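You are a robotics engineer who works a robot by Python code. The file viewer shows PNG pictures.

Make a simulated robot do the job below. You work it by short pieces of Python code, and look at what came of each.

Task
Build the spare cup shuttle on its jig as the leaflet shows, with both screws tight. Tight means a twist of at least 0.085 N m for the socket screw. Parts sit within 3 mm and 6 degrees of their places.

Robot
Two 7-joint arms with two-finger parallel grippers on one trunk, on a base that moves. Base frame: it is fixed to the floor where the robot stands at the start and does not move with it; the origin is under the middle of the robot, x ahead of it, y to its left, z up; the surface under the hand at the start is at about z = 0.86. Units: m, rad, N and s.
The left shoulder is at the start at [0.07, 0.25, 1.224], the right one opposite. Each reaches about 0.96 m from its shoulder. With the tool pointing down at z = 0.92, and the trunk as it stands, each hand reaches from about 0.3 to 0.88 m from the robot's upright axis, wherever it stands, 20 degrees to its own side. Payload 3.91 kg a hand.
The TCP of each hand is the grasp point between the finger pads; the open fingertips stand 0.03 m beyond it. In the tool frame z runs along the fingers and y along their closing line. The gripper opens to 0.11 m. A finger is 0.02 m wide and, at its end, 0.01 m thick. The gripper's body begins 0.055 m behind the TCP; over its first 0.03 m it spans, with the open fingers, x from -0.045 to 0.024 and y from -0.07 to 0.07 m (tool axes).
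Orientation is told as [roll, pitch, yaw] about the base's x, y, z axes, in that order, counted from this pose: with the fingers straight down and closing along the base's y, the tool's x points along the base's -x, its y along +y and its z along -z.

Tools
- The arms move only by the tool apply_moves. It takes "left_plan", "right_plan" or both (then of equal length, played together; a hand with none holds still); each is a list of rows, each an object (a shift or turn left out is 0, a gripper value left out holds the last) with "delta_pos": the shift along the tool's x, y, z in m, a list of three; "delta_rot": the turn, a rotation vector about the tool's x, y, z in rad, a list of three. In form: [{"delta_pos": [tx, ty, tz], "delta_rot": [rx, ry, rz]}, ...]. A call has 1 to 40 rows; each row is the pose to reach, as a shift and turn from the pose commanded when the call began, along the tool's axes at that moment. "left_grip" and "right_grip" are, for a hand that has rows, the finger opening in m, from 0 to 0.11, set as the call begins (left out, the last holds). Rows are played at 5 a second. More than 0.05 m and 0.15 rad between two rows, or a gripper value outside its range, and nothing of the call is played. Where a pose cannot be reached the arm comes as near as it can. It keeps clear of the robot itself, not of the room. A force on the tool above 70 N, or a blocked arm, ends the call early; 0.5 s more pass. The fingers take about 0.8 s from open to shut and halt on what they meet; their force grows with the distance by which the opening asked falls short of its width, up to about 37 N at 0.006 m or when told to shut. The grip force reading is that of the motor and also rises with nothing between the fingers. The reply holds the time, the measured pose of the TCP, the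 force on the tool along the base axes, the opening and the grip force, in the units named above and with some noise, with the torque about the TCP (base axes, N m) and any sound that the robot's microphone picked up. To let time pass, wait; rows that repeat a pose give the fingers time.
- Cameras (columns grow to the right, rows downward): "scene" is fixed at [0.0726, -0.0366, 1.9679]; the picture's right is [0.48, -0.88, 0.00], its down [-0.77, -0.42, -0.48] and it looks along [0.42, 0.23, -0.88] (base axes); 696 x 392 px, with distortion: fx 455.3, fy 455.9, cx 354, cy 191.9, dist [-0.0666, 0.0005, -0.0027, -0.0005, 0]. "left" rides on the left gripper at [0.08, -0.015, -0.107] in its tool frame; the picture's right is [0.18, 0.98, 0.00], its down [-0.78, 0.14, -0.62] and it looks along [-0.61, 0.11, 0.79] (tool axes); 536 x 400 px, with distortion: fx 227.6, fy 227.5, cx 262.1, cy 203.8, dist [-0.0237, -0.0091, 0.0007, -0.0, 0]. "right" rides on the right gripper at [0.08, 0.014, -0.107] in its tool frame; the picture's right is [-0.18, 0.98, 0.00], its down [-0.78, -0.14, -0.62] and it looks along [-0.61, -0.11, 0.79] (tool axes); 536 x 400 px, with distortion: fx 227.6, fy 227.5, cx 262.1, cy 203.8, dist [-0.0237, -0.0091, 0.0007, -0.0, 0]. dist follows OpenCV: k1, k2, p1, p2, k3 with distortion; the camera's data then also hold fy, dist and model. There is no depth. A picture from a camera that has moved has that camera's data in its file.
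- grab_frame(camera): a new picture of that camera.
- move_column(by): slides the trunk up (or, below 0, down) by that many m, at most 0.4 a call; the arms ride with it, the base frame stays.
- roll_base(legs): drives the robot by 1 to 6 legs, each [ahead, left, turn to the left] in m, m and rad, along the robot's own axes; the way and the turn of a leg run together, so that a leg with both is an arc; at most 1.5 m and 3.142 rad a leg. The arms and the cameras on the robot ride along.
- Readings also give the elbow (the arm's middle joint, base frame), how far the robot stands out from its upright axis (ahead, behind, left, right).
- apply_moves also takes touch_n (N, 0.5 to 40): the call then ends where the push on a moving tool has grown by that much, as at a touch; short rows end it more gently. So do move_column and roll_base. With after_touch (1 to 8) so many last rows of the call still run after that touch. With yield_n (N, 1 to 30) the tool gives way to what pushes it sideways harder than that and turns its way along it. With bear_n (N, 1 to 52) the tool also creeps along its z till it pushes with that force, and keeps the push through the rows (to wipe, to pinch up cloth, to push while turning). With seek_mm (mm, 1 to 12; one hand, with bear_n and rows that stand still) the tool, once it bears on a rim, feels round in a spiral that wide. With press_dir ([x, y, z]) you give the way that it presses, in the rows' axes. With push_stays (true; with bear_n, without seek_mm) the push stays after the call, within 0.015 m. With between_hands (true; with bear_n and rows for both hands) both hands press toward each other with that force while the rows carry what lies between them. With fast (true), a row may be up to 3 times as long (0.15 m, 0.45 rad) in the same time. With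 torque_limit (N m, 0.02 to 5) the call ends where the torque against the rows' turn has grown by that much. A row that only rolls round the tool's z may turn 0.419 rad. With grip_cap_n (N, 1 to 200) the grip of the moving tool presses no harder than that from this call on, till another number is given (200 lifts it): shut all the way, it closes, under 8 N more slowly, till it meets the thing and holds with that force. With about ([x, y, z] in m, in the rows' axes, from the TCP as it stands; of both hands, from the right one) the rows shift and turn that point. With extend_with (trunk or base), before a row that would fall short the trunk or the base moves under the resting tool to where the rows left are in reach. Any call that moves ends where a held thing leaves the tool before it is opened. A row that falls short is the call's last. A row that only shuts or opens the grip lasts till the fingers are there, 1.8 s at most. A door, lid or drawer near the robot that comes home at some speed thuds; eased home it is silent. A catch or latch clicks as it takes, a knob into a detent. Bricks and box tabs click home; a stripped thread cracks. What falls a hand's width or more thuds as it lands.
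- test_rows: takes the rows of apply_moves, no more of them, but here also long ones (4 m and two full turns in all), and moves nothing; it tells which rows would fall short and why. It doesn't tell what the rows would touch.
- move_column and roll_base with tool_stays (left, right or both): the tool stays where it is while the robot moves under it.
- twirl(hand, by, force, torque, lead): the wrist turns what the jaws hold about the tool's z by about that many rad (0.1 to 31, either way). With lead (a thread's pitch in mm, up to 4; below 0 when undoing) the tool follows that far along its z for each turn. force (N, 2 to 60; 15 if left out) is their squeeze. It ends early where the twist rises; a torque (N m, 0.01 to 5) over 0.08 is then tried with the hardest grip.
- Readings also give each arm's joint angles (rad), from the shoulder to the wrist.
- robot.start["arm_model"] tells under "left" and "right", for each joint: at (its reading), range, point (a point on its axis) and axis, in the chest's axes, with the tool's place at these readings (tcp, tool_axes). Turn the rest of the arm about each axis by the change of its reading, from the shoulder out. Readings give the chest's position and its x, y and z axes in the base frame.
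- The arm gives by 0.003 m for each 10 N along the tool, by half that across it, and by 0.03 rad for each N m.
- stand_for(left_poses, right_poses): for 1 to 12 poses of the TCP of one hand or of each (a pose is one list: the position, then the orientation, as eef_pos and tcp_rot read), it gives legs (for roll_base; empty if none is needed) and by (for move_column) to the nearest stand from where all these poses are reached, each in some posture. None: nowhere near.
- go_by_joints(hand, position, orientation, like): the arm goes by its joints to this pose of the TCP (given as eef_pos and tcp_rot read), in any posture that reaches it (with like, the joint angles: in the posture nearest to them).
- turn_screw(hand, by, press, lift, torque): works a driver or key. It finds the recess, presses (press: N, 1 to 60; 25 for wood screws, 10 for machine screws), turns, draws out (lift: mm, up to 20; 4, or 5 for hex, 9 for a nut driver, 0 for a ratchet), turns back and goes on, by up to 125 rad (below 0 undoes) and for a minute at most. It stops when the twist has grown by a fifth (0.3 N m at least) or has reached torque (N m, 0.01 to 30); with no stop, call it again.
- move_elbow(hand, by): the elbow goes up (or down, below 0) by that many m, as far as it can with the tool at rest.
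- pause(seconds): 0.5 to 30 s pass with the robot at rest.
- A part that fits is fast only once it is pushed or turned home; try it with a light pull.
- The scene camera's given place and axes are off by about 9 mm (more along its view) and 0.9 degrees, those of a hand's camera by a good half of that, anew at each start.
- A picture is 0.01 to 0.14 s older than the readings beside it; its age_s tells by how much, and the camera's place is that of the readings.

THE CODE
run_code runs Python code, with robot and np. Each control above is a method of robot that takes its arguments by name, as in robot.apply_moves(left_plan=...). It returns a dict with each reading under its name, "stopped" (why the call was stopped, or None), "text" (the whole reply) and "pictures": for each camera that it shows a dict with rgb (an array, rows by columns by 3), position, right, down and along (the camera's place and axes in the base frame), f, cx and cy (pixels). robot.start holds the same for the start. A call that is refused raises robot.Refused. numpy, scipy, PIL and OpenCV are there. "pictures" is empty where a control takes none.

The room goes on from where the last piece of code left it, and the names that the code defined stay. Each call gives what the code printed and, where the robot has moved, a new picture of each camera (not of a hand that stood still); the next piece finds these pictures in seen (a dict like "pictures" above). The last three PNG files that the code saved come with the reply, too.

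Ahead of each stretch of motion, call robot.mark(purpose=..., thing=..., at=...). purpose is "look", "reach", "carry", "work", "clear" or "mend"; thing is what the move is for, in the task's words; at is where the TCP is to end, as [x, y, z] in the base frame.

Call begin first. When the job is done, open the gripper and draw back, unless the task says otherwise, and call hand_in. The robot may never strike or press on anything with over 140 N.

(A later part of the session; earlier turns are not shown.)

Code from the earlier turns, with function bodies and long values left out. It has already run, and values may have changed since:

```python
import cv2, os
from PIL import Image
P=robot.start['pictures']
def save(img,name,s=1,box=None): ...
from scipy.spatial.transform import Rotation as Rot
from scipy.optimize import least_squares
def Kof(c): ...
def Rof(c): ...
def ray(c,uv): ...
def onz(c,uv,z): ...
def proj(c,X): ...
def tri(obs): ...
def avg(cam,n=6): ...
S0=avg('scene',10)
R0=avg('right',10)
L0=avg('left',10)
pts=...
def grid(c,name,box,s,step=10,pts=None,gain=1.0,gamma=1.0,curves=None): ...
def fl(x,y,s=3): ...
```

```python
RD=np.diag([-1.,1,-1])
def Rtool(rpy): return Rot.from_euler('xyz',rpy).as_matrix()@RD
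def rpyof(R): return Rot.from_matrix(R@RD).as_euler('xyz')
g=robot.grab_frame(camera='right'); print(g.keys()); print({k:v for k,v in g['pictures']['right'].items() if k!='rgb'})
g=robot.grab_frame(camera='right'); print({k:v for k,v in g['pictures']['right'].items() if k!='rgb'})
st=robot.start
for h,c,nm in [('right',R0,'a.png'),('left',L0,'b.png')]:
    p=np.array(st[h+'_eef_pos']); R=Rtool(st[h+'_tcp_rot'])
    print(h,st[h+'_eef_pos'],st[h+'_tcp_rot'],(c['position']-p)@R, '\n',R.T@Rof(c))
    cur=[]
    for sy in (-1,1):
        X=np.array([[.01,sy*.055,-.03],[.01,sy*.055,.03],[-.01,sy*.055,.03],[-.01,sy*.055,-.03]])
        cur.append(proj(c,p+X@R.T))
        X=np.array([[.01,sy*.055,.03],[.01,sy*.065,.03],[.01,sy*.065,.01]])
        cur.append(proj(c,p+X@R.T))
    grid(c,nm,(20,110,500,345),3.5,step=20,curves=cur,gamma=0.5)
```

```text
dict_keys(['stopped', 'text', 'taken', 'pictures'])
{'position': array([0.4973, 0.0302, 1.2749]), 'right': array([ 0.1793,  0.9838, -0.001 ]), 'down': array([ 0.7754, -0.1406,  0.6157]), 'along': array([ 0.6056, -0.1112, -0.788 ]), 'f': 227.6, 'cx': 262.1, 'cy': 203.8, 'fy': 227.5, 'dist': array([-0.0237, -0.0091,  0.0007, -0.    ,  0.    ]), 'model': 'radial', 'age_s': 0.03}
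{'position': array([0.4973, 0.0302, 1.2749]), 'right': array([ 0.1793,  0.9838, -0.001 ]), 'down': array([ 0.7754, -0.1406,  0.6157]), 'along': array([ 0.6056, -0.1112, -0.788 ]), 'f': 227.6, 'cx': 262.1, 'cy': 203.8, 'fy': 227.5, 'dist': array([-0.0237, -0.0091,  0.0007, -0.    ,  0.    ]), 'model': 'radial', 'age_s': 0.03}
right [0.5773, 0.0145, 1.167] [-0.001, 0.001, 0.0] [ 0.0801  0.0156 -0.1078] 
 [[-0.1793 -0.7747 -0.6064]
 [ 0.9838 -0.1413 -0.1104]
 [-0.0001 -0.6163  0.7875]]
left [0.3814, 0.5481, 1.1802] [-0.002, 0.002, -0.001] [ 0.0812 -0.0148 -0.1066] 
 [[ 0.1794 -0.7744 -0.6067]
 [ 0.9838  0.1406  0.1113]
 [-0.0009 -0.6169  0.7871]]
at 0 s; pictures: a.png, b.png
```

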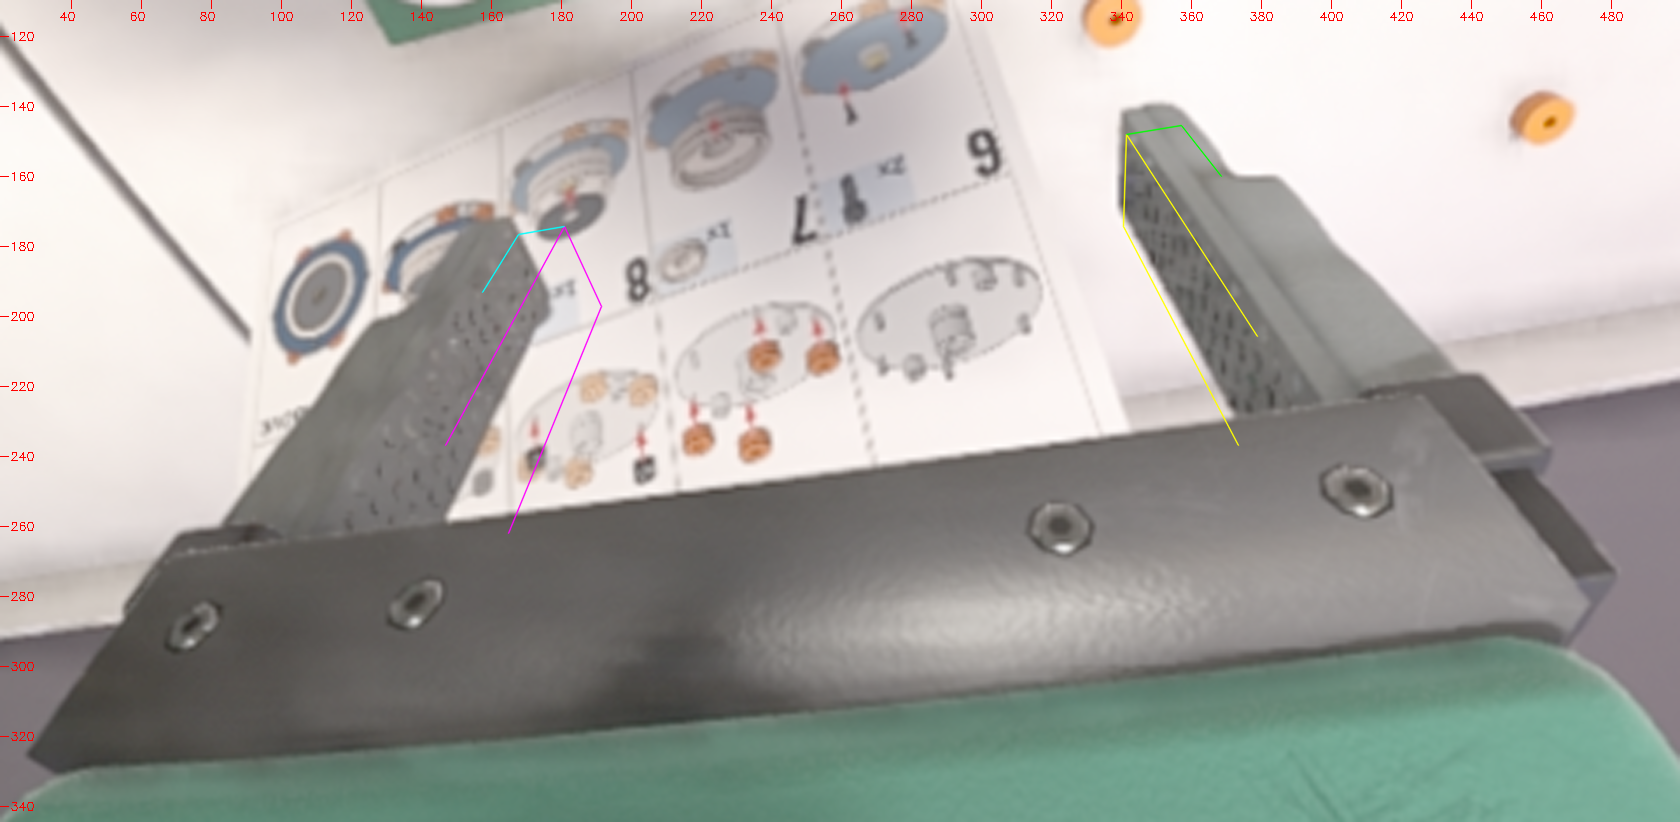

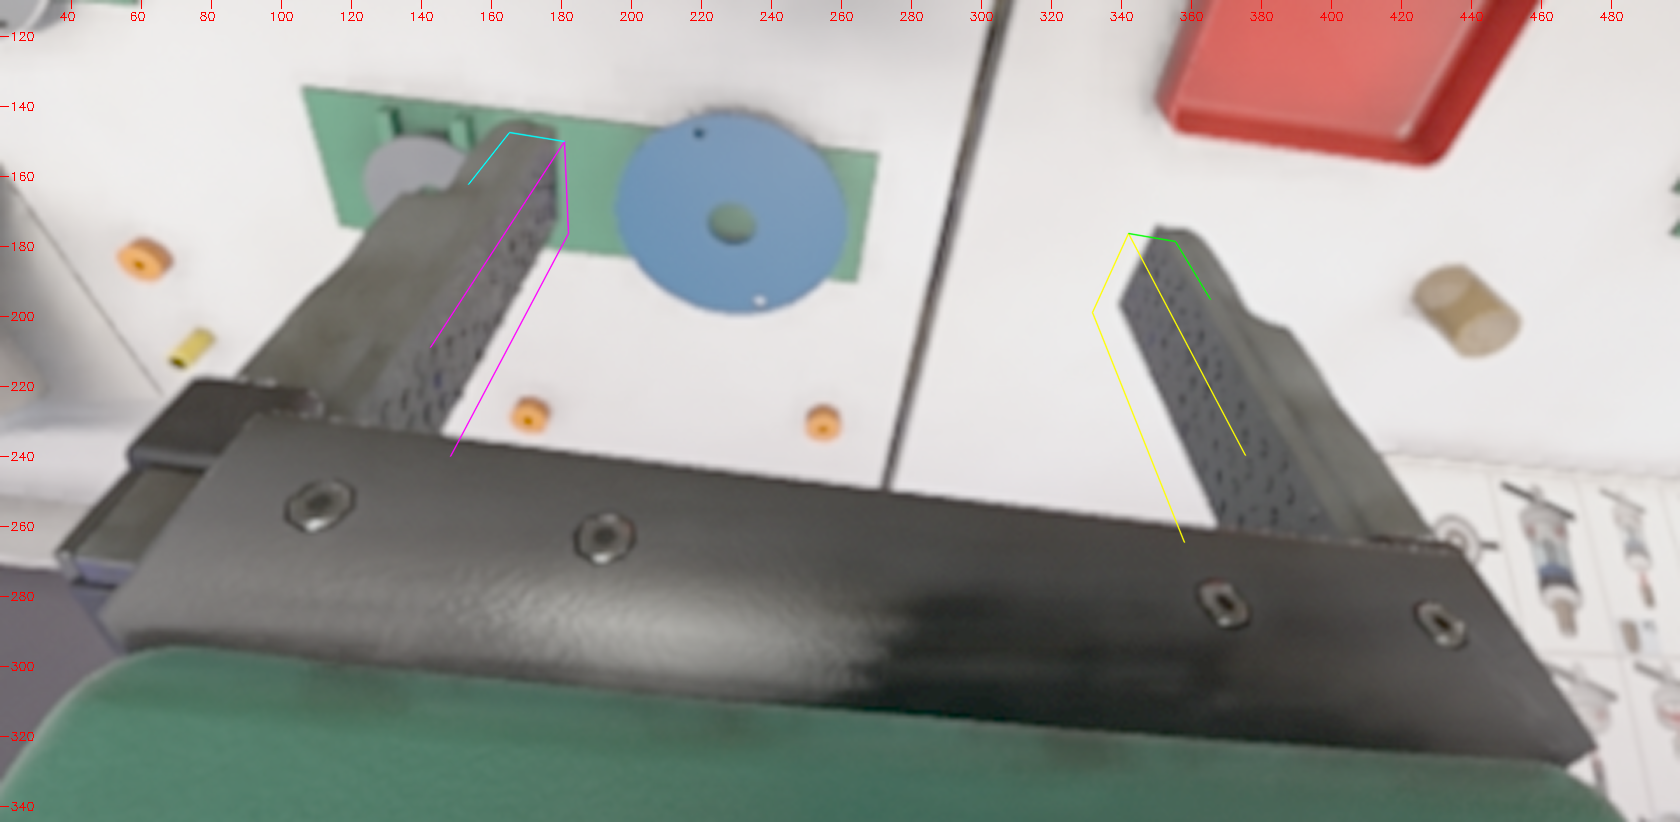

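```python
LOG=[]; VIEWS={}
MOUNT={}
for h,sg,t in [('right',1,[0.0803,0.0145,-0.107]),('left',-1,[0.0803,-0.0145,-0.107])]:
    M=np.array([[-0.1793*sg,-0.7746,-0.6065],[0.9838,-0.141*sg,-0.1108*sg],[0,-0.6166,0.7873]])
    u,s,vt=np.linalg.svd(M); MOUNT[h]=(np.array(t),u@vt)
def tcp_from_cam(h,c):
    t,M=MOUNT[h]; R=Rof(c)@M.T
    return np.array(c['position'])-R@t,R
CMD={'right':tcp_from_cam('right',R0),'left':tcp_from_cam('left',L0)}
R0['hand']='right';L0['hand']='left';S0['hand']='scene'
VIEWS.update(R0=R0,L0=L0,S0=S0)
def look(h,name,n=5):
    c=avg(h,n); c['hand']=h; VIEWS[name]=c; globals()[name]=c; return c
def here(h):
    return tcp_from_cam(h,robot.grab_frame(camera=h)['pictures'][h])
def yawR(d): return Rtool([0,0,np.radians(d)])
def dense(p0,R0_,wps,blend=0.04):
    # polyline with rounded corners; orientation slerped between the waypoints that name one
    Ps=[np.array(p0,float)]+[np.array(w[0],float) for w in wps]
    pts=[Ps[0]]; idx=[0]
    for i in range(1,len(Ps)):
        if i<len(Ps)-1:
            a=Ps[i-1]-Ps[i]; b=Ps[i+1]-Ps[i]; la=np.linalg.norm(a); lb=np.linalg.norm(b)
            A=Ps[i]+a/la*min(blend,la*.5); B=Ps[i]+b/lb*min(blend,lb*.5)
            s0=pts[-1]
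            pts+= [s0+(A-s0)*t for t in np.linspace(0,1,41)[1:]]
            idx.append(len(pts)+9)
            pts+= [(1-t)**2*A+2*t*(1-t)*Ps[i]+t*t*B for t in np.linspace(0,1,21)[1:]]
        else:
            s0=pts[-1]; pts+=[s0+(Ps[i]-s0)*t for t in np.linspace(0,1,41)[1:]]; idx.append(len(pts)-1)
    pts=np.array(pts); s=np.r_[0,np.cumsum(np.linalg.norm(np.diff(pts,axis=0),axis=1)+1e-7)]
    keys=[(0,R0_)]+[(s[idx[i+1]],w[1]) for i,w in enumerate(wps) if w[1] is not None]
    if keys[-1][0]<s[-1]: keys.append((s[-1],keys[-1][1]))
    from scipy.spatial.transform import Slerp
    sl=Slerp([k[0] for k in keys],Rot.from_matrix([k[1] for k in keys]))
    return pts,s,sl
def cost(d,v,w):
    pts,s,sl=d; Rs=sl(s); da=(Rs[:-1].inv()*Rs[1:]).magnitude()
    return np.r_[0,np.cumsum(np.maximum(np.diff(s)/v,da/w))]
def prof(n,r=0.3):
    t=np.linspace(0,1,2001); vel=np.clip(np.minimum(t,1-t)/r,0,1); x=np.cumsum(vel); x-=x[0]; x/=x[-1]
    return np.interp(np.arange(1,n+1)/n,t,x)
def sample(d,n,v,w):
    pts,s,sl=d; c=cost(d,v,w); ss=np.clip(np.interp(prof(n)*c[-1],c,s),0,s[-1])
    return [(np.array([np.interp(x,s,pts[:,k]) for k in range(3)]),sl(x).as_matrix()) for x in ss]
def rows(h,poses):
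    p0,Q=CMD[h]
    return [{'delta_pos':[float(x) for x in (np.array(p)-p0)@Q],'delta_rot':[float(x) for x in Rot.from_matrix(Q.T@R).as_rotvec()]} for p,R in poses]
def plan(v=0.045,w=0.135,blend=0.04,nmin=2,**hw):
    D={h:dense(*CMD[h],wps,blend) for h,wps in hw.items()}
    n=max(nmin,max(int(np.ceil(cost(d,v,w)[-1]/0.7)) for d in D.values()))
    return {h:sample(d,n,v,w) for h,d in D.items()}
def report(r,hs):
    if r['stopped']: print('STOPPED:',r['stopped'])
    for k in r:
        if 'sound' in k or 'heard' in k: print(k,r[k])
    for h in hs:
        p,R=here(h)
        LOG.append((h,p,R,np.array(r[h+'_eef_pos']),np.array(r[h+'_tcp_rot']),CMD[h]))
        print(h,'t',r['time_s'],'cam-tcp',p,np.degrees(rpyof(R)).round(2),'| read',r[h+'_eef_pos'],'| -cmd mm',((p-CMD[h][0])*1000).round(1),'\n   F',r[h+'_force'],'M',r[h+'_moment'],'w',r[h+'_grip_width'],'gf',r[h+'_grasp_force'],'q',r[h+'_joint angles'])
def play(PL,**kw):
    global LAST
    r=robot.apply_moves(**{h+'_plan':rows(h,ps) for h,ps in PL.items()},**kw); LAST=r
    for h,ps in PL.items(): CMD[h]=(np.array(ps[-1][0],float),ps[-1][1])
    report(r,list(PL)); return r
def test(PL):
    r=robot.test_rows(**{h+'_plan':rows(h,ps) for h,ps in PL.items()}); print([len(p) for p in PL.values()],r['text']); return r
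PL=plan(right=[([0.46,-0.07,1.14],None),([0.423,-0.130,0.99],yawR(-80))])
test(PL)
test(plan(left=[([0.707,0.583,0.99],yawR(-80))]))
test(plan(left=[([0.707,0.583,0.89],yawR(-80))]))
print(CMD)
```

```text
[15] every row is in reach
[15] left hand would fall short: row 15 (row 15: joint 1, 2 at its end (1 is at the shoulder); short by 0.004 m and 0.017 rad; another posture of the arm reaches the last pose; with extend_with the robot looks for a place from which the rows are in reach)
[15] left hand would fall short: row 12, 13, 14, 15 (row 12: joint 1, 2 at its end (1 is at the shoulder); short by 0.016 m and 0.052 rad; another posture of the arm reaches the last pose; with extend_with the robot looks for a place from which the rows are in reach)
{'right': (array([0.5775, 0.0156, 1.1678]), array([[-1.    , -0.    , -0.0013],
       [-0.    ,  1.    , -0.0007],
       [ 0.0013, -0.0007, -1.    ]])), 'left': (array([0.3805, 0.5479, 1.1798]), array([[-1.    ,  0.0009, -0.0018],
       [ 0.001 ,  1.    , -0.0012],
       [ 0.0018, -0.0012, -1.    ]]))}
at 0 s; pictures: scene
```

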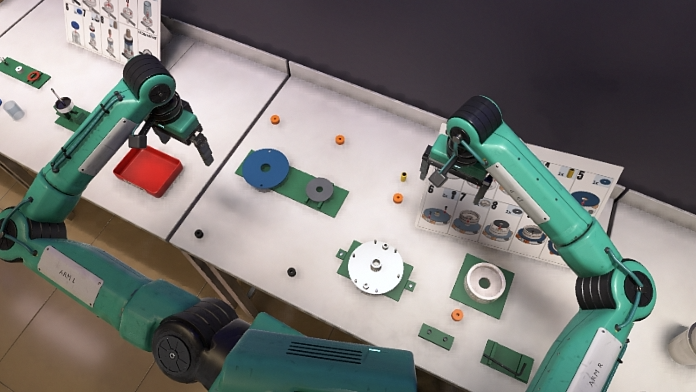

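```python
AM=robot.start['arm_model']; CH=np.array(robot.start['chest position']); CA=np.array(robot.start['chest axes']).T
def fk(h,q,ch=None,full=False):
    m=AM[h]; R=np.eye(3); t=np.zeros(3); J=[]
    ch=CH if ch is None else ch
    for i in range(7):
        a=np.array(m['axis'][i]); a/=np.linalg.norm(a); p=np.array(m['point'][i])
        J.append(ch+CA@(R@p+t))
        Ri=cv2.Rodrigues(a*(q[i]-m['at'][i]))[0]
        t=t+R@(p-Ri@p); R=R@Ri
    P_=ch+CA@(R@np.array(m['tcp'])+t); Q=CA@R@np.array(m['tool_axes']).T
    return (P_,Q,J) if full else (P_,Q)
def ik(h,p,R,q0,ch=None,wq=0.01):
    rg=np.array(AM[h]['range']); q0=np.clip(q0,rg[:,0]+.021,rg[:,1]-.021)
    def f(q):
        P_,Q=fk(h,q,ch); return np.r_[(P_-p)*10,Rot.from_matrix(Q.T@R).as_rotvec()*2,(q-q0)*wq]
    s=least_squares(f,q0,bounds=(rg[:,0]+.02,rg[:,1]-.02),max_nfev=60)
    return s.x,np.linalg.norm(s.fun[:6])
for h in ['left','right']: print(fk(h,robot.start[h+'_joint angles'])[0])
rng=np.random.default_rng(0)
for h,p in [('left',[0.707,0.583,0.99]),('left',[0.49,0.125,0.93]),('right',[0.423,-0.13,0.99])]:
    print(h,p); rg=np.array(AM[h]['range']); out=[]
    for k in range(25):
        q,e=ik(h,np.array(p),yawR(-80),rng.uniform(rg[:,0],rg[:,1]))
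        if e<0.01: out.append((tuple(q.round(2)),fk(h,q,full=True)[2][3].round(2)))
    for o in sorted(out,key=lambda o:o[0]): print(np.array(o[0]),o[1])
```

```text
[0.3771 0.5447 1.1826]
[0.5746 0.0111 1.1695]
left [0.707, 0.583, 0.99]
[ 1.05  0.54 -0.02  0.84 -2.84  1.93  1.39] [0.38 0.45 1.07]
[ 1.05  0.6  -0.19  0.84  0.48 -1.9  -1.68] [0.37 0.47 1.08]
[ 1.06  0.64 -0.27  0.84 -2.57  1.88  1.49] [0.36 0.48 1.08]
[ 1.09  0.69 -0.43  0.84  0.73 -1.84 -1.59] [0.36 0.5  1.1 ]
[ 1.18  0.79 -0.78  0.84  1.03 -1.74 -1.51] [0.34 0.53 1.13]
[1.32 0.12 1.16 0.84 2.05 1.72 0.88] [0.46 0.31 1.14]
[ 1.48  0.08  1.52  0.84 -1.46 -1.55 -2.31] [0.47 0.3  1.19]
[ 1.61  0.09  1.81  0.84 -1.76 -1.42 -2.31] [0.47 0.31 1.23]
[1.78 0.18 2.24 0.84 0.91 1.23 0.92] [0.46 0.34 1.29]
[ 1.87  0.74 -2.55  0.84 -0.85  1.21  1.59] [0.36 0.51 1.3 ]
[ 1.88  0.28  2.55  0.84 -2.6  -1.13 -2.1 ] [0.44 0.37 1.32]
[ 1.88  0.74 -2.55  0.84 -0.85  1.21  1.59] [0.36 0.51 1.3 ]
left [0.49, 0.125, 0.93]
[ 0.79  0.51 -0.91  2.   -2.14  1.99  2.89] [0.33 0.43 0.98]
[ 0.79  0.51 -0.91  2.   -2.14  1.99  2.89] [0.33 0.43 0.98]
[ 0.96  0.6  -1.13  2.   -2.    1.82  2.98] [0.35 0.46 1.04]
[ 0.96  0.6  -1.13  2.   -2.    1.82  2.98] [0.35 0.46 1.04]
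[ 1.4   0.66 -1.66  2.    1.37 -1.46 -0.04] [0.39 0.48 1.17]
[ 2.    0.4  -2.4   2.    1.72 -0.84 -0.02] [0.42 0.39 1.37]
right [0.423, -0.13, 0.99]
[ 0.95  0.61 -1.02  2.23  1.25 -1.99  2.81] [ 0.35 -0.46  1.04]
[ 1.3   0.71 -1.42  2.23  1.4  -1.68  2.89] [ 0.38 -0.5   1.14]
[ 1.43  0.72 -1.56  2.23 -1.7   1.57 -0.23] [ 0.38 -0.5   1.18]
[ 1.59  0.71 -1.72  2.23 -1.65  1.45 -0.22] [ 0.39 -0.5   1.23]
[ 1.75  0.68 -1.9   2.23  1.55 -1.32  2.93] [ 0.39 -0.49  1.27]
[ 1.93  0.61 -2.1   2.23 -1.53  1.15 -0.21] [ 0.39 -0.47  1.33]
[ 2.19  0.43 -2.4   2.23 -1.38  0.84 -0.26] [ 0.38 -0.4   1.43]
[ 2.3   0.29 -2.55  2.23 -1.25  0.65 -0.33] [ 0.37 -0.35  1.47]
at 0 s; pictures: none, as the robot has not moved
```

```python
robot.mark(purpose='reach',thing='orange roller',at=[0.423,-0.130,0.892])
r=play(plan(right=[([0.46,-0.08,1.12],None),([0.423,-0.130,1.0],yawR(-80))],blend=0.08),right_grip=0.05)
print(r['text'])
look('scene','S1',10); look('right','R1',8)
save(S1['rgb'],'a.png',6.5,(400,110,640,280))
grid(R1,'b.png',(0,0,536,300),3,20)
```

```text
right t 4.0 cam-tcp [ 0.4218 -0.1317  0.9987] [ -0.09  -0.11 -80.09] | read [0.4217, -0.1331, 0.9996] | -cmd mm [-1.2 -1.7 -1.3] 
   F [0.3, 0.7, -0.8] M [0.01, 0.03, 0.0] w 0.0501 gf 0.1 q [1.496, 0.731, -1.588, 2.25, -1.656, 1.555, -0.225]
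time_s: 4.0
left_eef_pos: [0.3812, 0.5478, 1.1803]
left_tcp_rot: [-0.002, 0.002, -0.001]
left_force: [-0.1, 0.4, -0.3]
left_moment: [-0.01, 0.0, -0.01]
left_grip_width: 0.1101
left_grasp_force: 0.0
left_joint angles: [-0.873, 1.485, 1.342, 1.995, 1.721, -2.018, 0.379]
left_elbow: [0.059, 0.6478, 1.207]
right_eef_pos: [0.4217, -0.1331, 0.9996]
right_tcp_rot: [-0.001, -0.003, -1.399]
right_force: [0.3, 0.7, -0.8]
right_moment: [0.01, 0.03, 0.0]
right_grip_width: 0.0501
right_grasp_force: 0.1
right_joint angles: [1.496, 0.731, -1.588, 2.25, -1.656, 1.555, -0.225]
right_elbow: [0.3794, -0.5036, 1.1997]
right joints allow a turn about the tool's z of: [3.142, -2.793]
trunk travel left (down, up): [-0.659, 0.281]
robot x, y, heading: [0.0008, -0.0006, -0.002]
stands out: [0.481, 0.29, 0.719, 0.57]
chest position: [0.0043, 0.0025, 1.2221]
chest axes: [[1.0, 0.0, -0.0027], [0.0, 1.0, -0.0011], [0.0027, 0.0011, 1.0]]
at 4 s; pictures: scene, right, a.png, b.png
```

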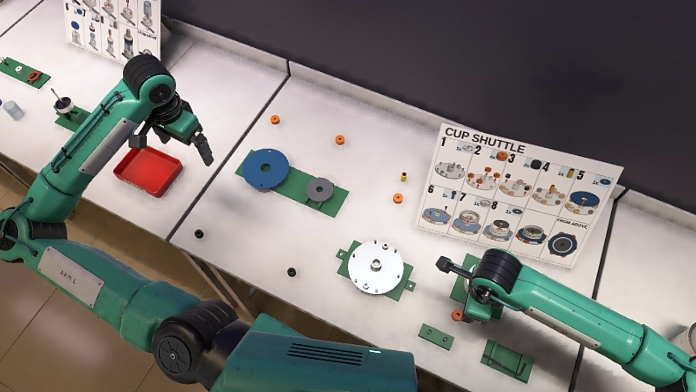

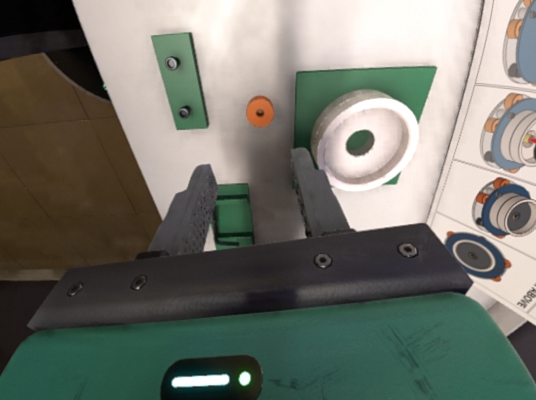

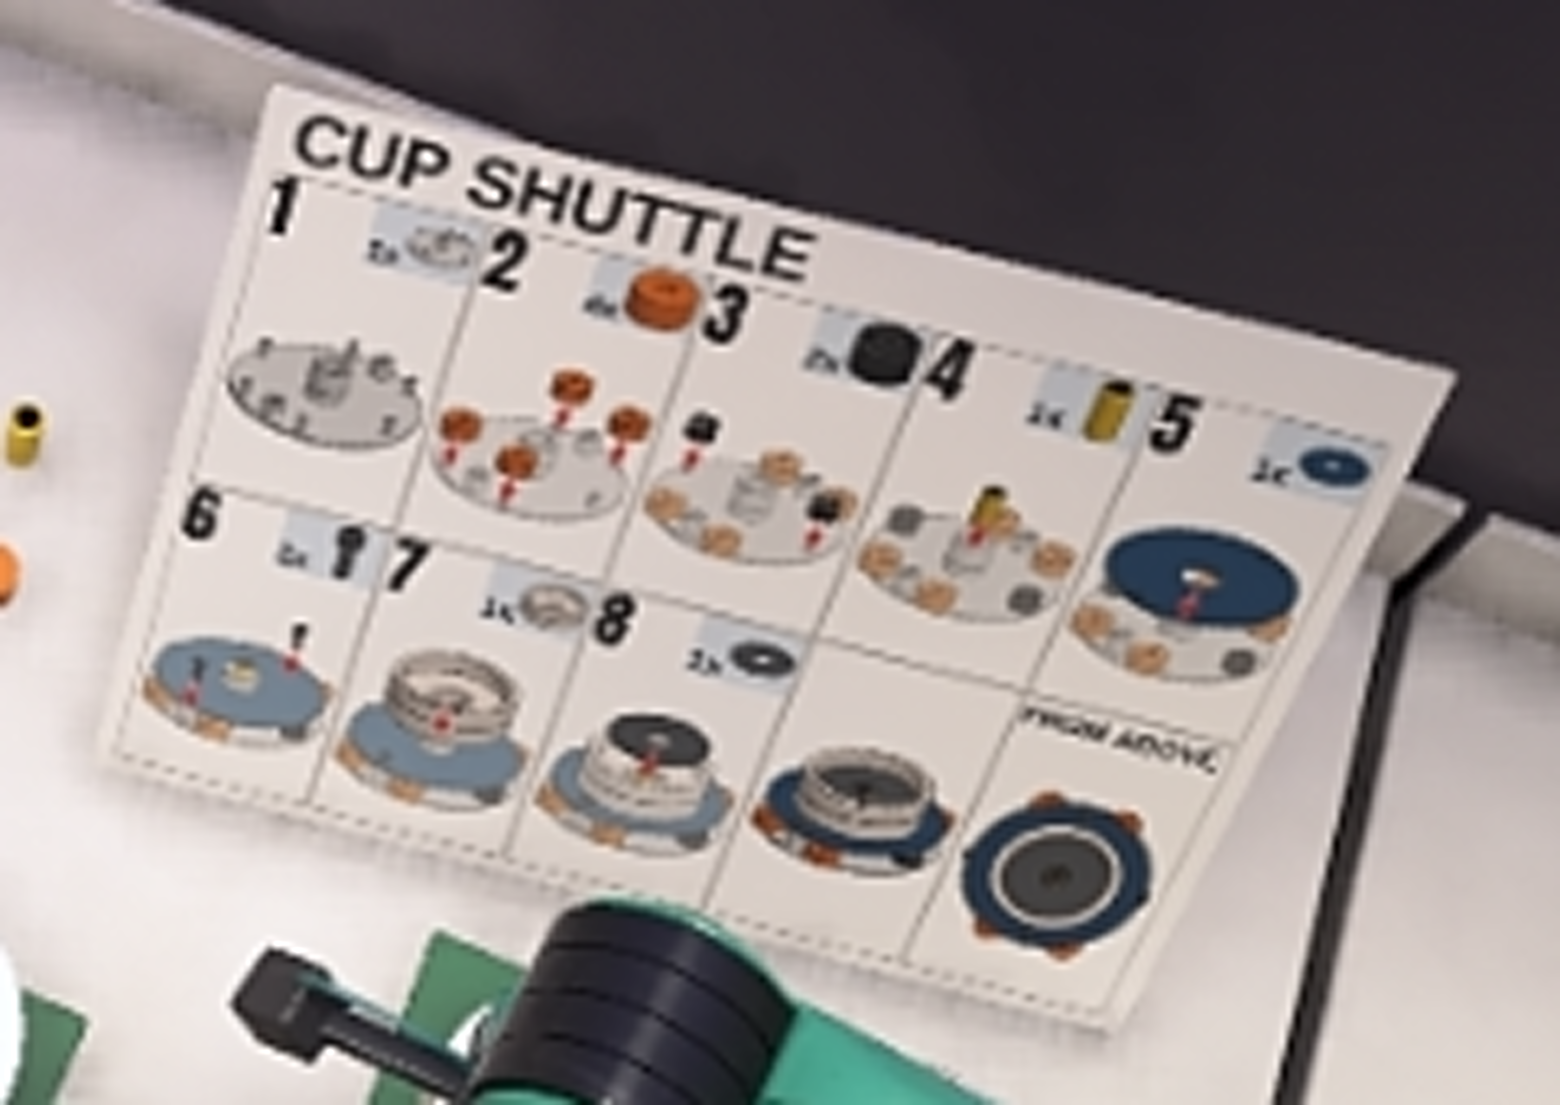

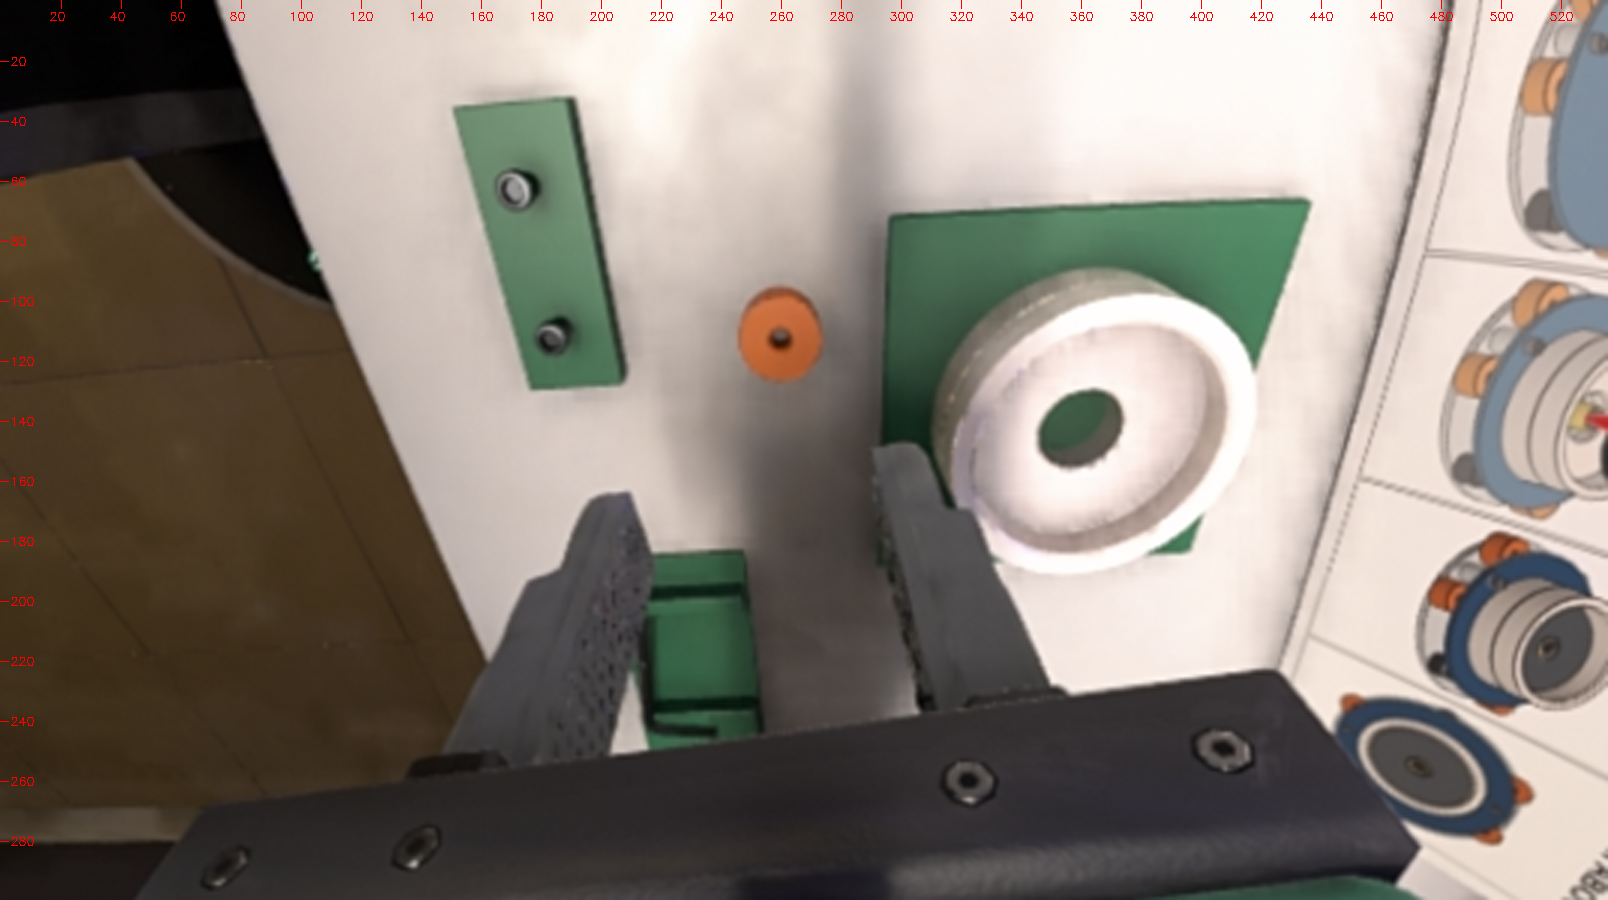

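```python
def tiles(items,name,half=14,s=12,cols=4,step=5,gamma=0.7):
    ims=[]
    for it in items:
        c,(u,v)=it[0],it[1]; ex=it[2] if len(it)>2 else {}
        kw=dict(pts=[(u,v)],gamma=gamma); kw.update(ex)
        im=grid(c,'/tmp/t.png',(round(u)-half,round(v)-half,round(u)+half+1,round(v)+half+1),s,step,**kw)
        n=(2*half+1)*s; o=np.zeros((n+4,n+4,3),np.uint8); o[:im.shape[0],:im.shape[1]]=im; ims.append(o)
    while len(ims)%cols: ims.append(ims[0]*0)
    Image.fromarray(np.vstack([np.hstack(ims[i:i+cols]) for i in range(0,len(ims),cols)])).save(name)
tiles([(R0,(168,184)),(R0,(345,155)),(R1,(208,176)),(R1,(297,162)),(L0,(173,160)),(L0,(349,186))],'a.png',half=22,s=11,cols=3,gamma=0.55)
grid(R1,'b.png',(430,0,536,300),5,20)
```

```text
at 4 s; pictures: t.png, a.png, b.png
```

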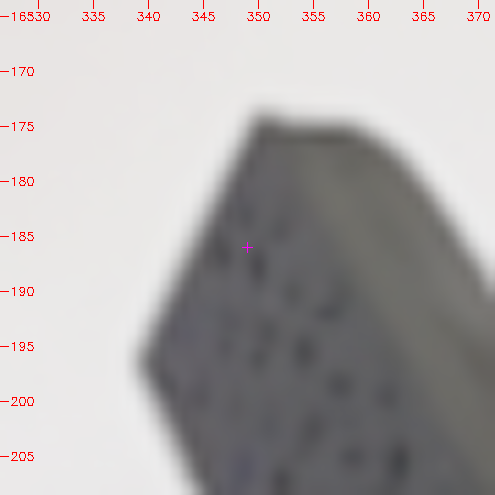

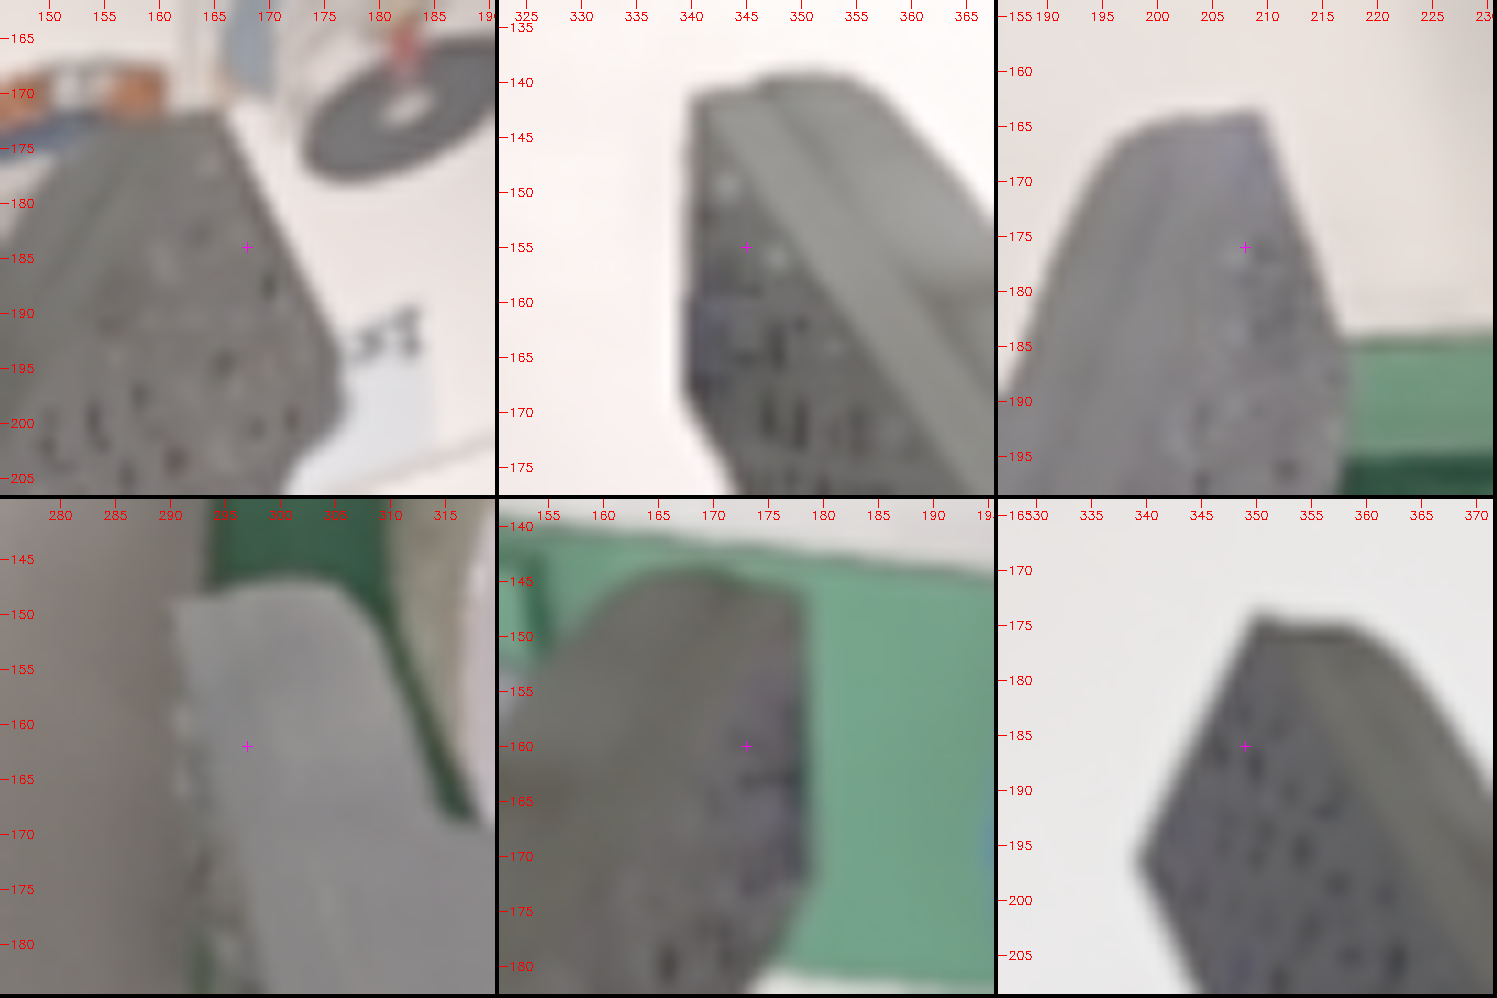

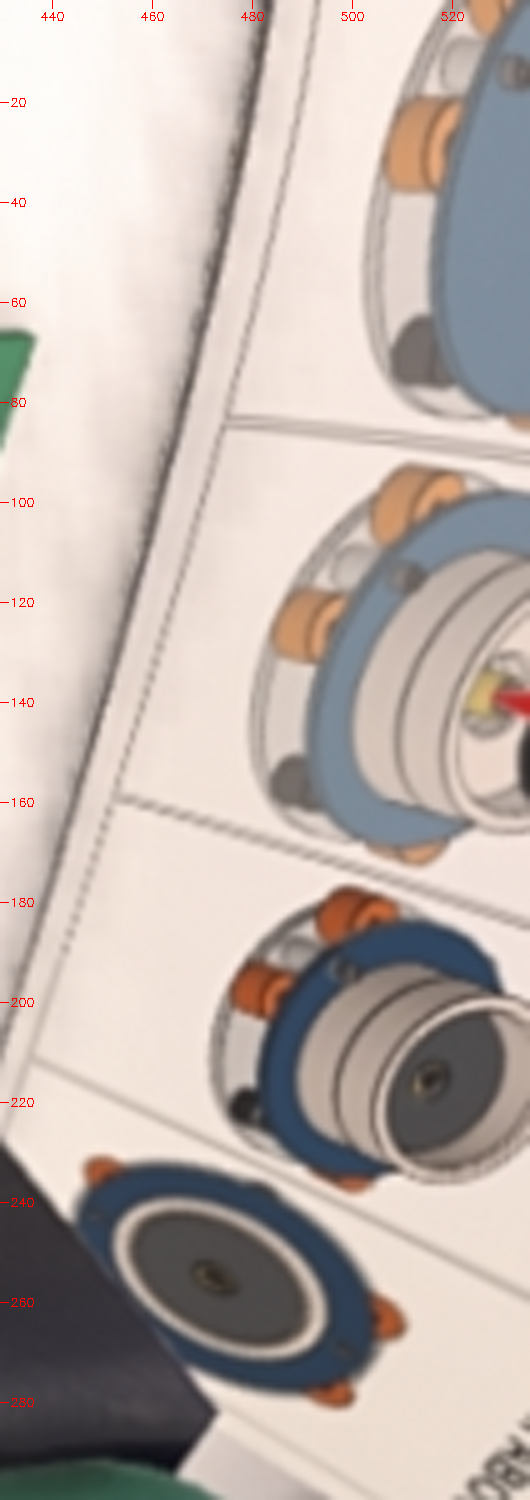

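```python
from scipy.ndimage import map_coordinates
_grid=grid
def tiles(items,name,half=14,s=12,cols=4,step=5,gamma=0.7):
    ims=[]
    for it in items:
        c,(u,v)=it[0],it[1]; ex=it[2] if len(it)>2 else {}
        kw=dict(pts=[(u,v)],gamma=gamma); kw.update(ex)
        im=grid(c,name,(round(u)-half,round(v)-half,round(u)+half+1,round(v)+half+1),s,step,**kw)
        n=(2*half+1)*s; o=np.zeros((n+4,n+4,3),np.uint8); o[:im.shape[0],:im.shape[1]]=im; ims.append(o)
    while len(ims)%cols: ims.append(ims[0]*0)
    Image.fromarray(np.vstack([np.hstack(ims[i:i+cols]) for i in range(0,len(ims),cols)])).save(name)
def edges(c,uv,nrm,k=2.5,chan=None,pol=0):
    img=c['rgb'].astype(float)
    ts=np.arange(-k-.5,k+.51,0.25)
    U=uv[:,None,:]+ts[None,:,None]*nrm[:,None,:]
    pr=np.stack([map_coordinates(img[...,i],[U[...,1],U[...,0]],order=3,mode='nearest') for i in range(3)],-1)
    d=pr[:,4:]-pr[:,:-4]; tt=ts[2:-2]
    if chan is None: g=np.linalg.norm(d,axis=-1)
    else:
        g=d@np.array(chan,float); g=g*pol if pol else np.abs(g)
    i=g.argmax(1); ok=(i>0)&(i<len(tt)-1); i=np.clip(i,1,len(tt)-2); a=np.arange(len(uv))
    den=g[a,i-1]-2*g[a,i]+g[a,i+1]; off=tt[i]+0.25*0.5*(g[a,i-1]-g[a,i+1])/np.where(den<-1e-9,den,-1e9)
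    H,W=img.shape[:2]; ok&=(uv[:,0]>2)&(uv[:,0]<W-3)&(uv[:,1]>2)&(uv[:,1]<H-3)
    return uv+off[:,None]*nrm,g[a,i]*ok
def unit(v): v=np.array(v,float); return v/np.linalg.norm(v,axis=-1,keepdims=True)
def corner(c,p,a,b,L=16):
    p=np.array(p,float)
    for it in range(2):
        A=[];B=[]
        for q in (a,b):
            d=unit(np.array(q)-p); n=np.array([-d[1],d[0]]); s=np.arange(2.5,min(L,np.linalg.norm(np.array(q)-p)-2),0.7)
            m,g=edges(c,p+s[:,None]*d,np.tile(n,(len(s),1)),k=2.5); m=m[g>0.5*np.median(g)]
            vx,vy,x0,y0=cv2.fitLine(m.astype(np.float32),cv2.DIST_HUBER,0.3,0.01,0.01).ravel()
            A.append([-vy,vx]);B.append(-vy*x0+vx*y0)
        p=np.linalg.solve(A,B)
    return p
def blob(c,p,r,chan=None,pol=0):
    p=np.array(p,float); th=np.linspace(0,2*np.pi,48,endpoint=False); n=np.c_[np.cos(th),np.sin(th)]
    for it in range(2):
        m,g=edges(c,p+r*n,n,k=max(2,r*.4),chan=chan,pol=pol); m=m[g>0.4*np.median(g)]
        e=cv2.fitEllipse(m.astype(np.float32)); p=np.array(e[0])
    return p
PT={}
def quad(view,name,ps,use):
    for i in use: PT.setdefault(name+str(i),{})[view]=corner(VIEWS[view],ps[i],ps[i-1],ps[(i+1)%4],L=12 if view=='L0' else 16)
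quad('S0','cm',[(467.5,253.3),(514.6,273.3),(499,319),(449.6,297)],range(4))
quad('R0','cm',[fl(1008,885),fl(1212,831),fl(1350,1080),fl(1115,1164)],range(4))
quad('R1','cm',[(436.5,66),(396,184),(292,189),(296,71)],[0,3]); PT['cm1']['R1']=corner(R1,(396,184),(436.5,66),(292,189),L=9)
quad('S0','lm',[(251,149),(348.7,191),(333.6,217.5),(234.5,172.3)],[1,2]); PT['lm0']={'S0':np.array([251,148.8])};PT['lm3']={'S0':np.array([234.3,172.4])}
quad('L0','lm',[fl(812,628),fl(1255,675),fl(1290,795),fl(795,738)],[1,2,3]); PT['lm0']['L0']=np.array(fl(812,628))
quad('R0','lm',[fl(0,1043),fl(354,983),fl(330,1185),fl(220,1198)],[1,2])
quad('S0','sh',[(423,322.5),(454,337),(448.7,350.5),(417.5,335.5)],range(4))
quad('R1','sh',[(191,32),(208.5,127),(176,129.5),(150.5,35.5)],range(4))
OR=(1,0,-1)
PT['o1']={'S0':blob(S0,(275,119.3),4.5,OR,-1),'L0':blob(L0,fl(842,506),5,OR,-1)}
PT['o2']={'S0':blob(S0,(339.6,139.6),4.5,OR,-1),'L0':blob(L0,fl(1093,513),5.3,OR,-1),'R0':blob(R0,fl(225,768),8,OR,-1)}
PT['o3']={'S0':blob(S0,(397.6,198),5,OR,-1),'L0':blob(L0,fl(1424,647),6.7,OR,-1),'R0':blob(R0,fl(595,854),8.3,OR,-1)}
PT['o4']={'S0':blob(S0,(457,314.8),5.8,OR,-1),'R1':blob(R1,(259.5,111),14.5,OR,-1)}
LU=(.33,.34,.33)
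PT['k1']={'S0':blob(S0,(198.8,233.6),4.3,LU,1),'L0':blob(L0,fl(770,1117),7.5,LU,1)}
PT['k2']={'S0':blob(S0,(291.5,272),4.4,LU,1),'L0':blob(L0,fl(1333,1149),8.5,LU,1)}
FING=[('right',.110,-1,1,(165.7,171.4)),('right',.110,-1,-1,(177.3,196.5)),('right',.110,1,1,(339.7,140.8)),('right',.110,1,-1,(338.8,168.5)),
('right',.0501,-1,1,(209.5,163.3)),('right',.0501,-1,-1,(217.8,188)),('right',.0501,1,1,(289.8,148.1)),
('left',.1101,-1,1,(178.3,145.8)),('left',.1101,-1,-1,(179.3,172.3)),('left',.1101,1,1,(349.8,173.6)),('left',.1101,1,-1,(339,196.3))]
its=[(VIEWS[v],uv) for k in PT for v,uv in PT[k].items()]
tiles(its,'a.png',half=10,s=7,cols=10,step=50)
BS={'right':[(74.5,288.3),(138.3,282),(322.3,260.2),(407.2,249.6)],'left':[(110.8,253.8),(192.2,263.2),(369.2,282),(431.3,287.8)]}
tiles([(R0,p) for p in BS['right']]+[(R1,p) for p in BS['right']]+[(L0,p) for p in BS['left']],'b.png',half=13,s=12)
```

```text
at 4 s; pictures: a.png, b.png
```

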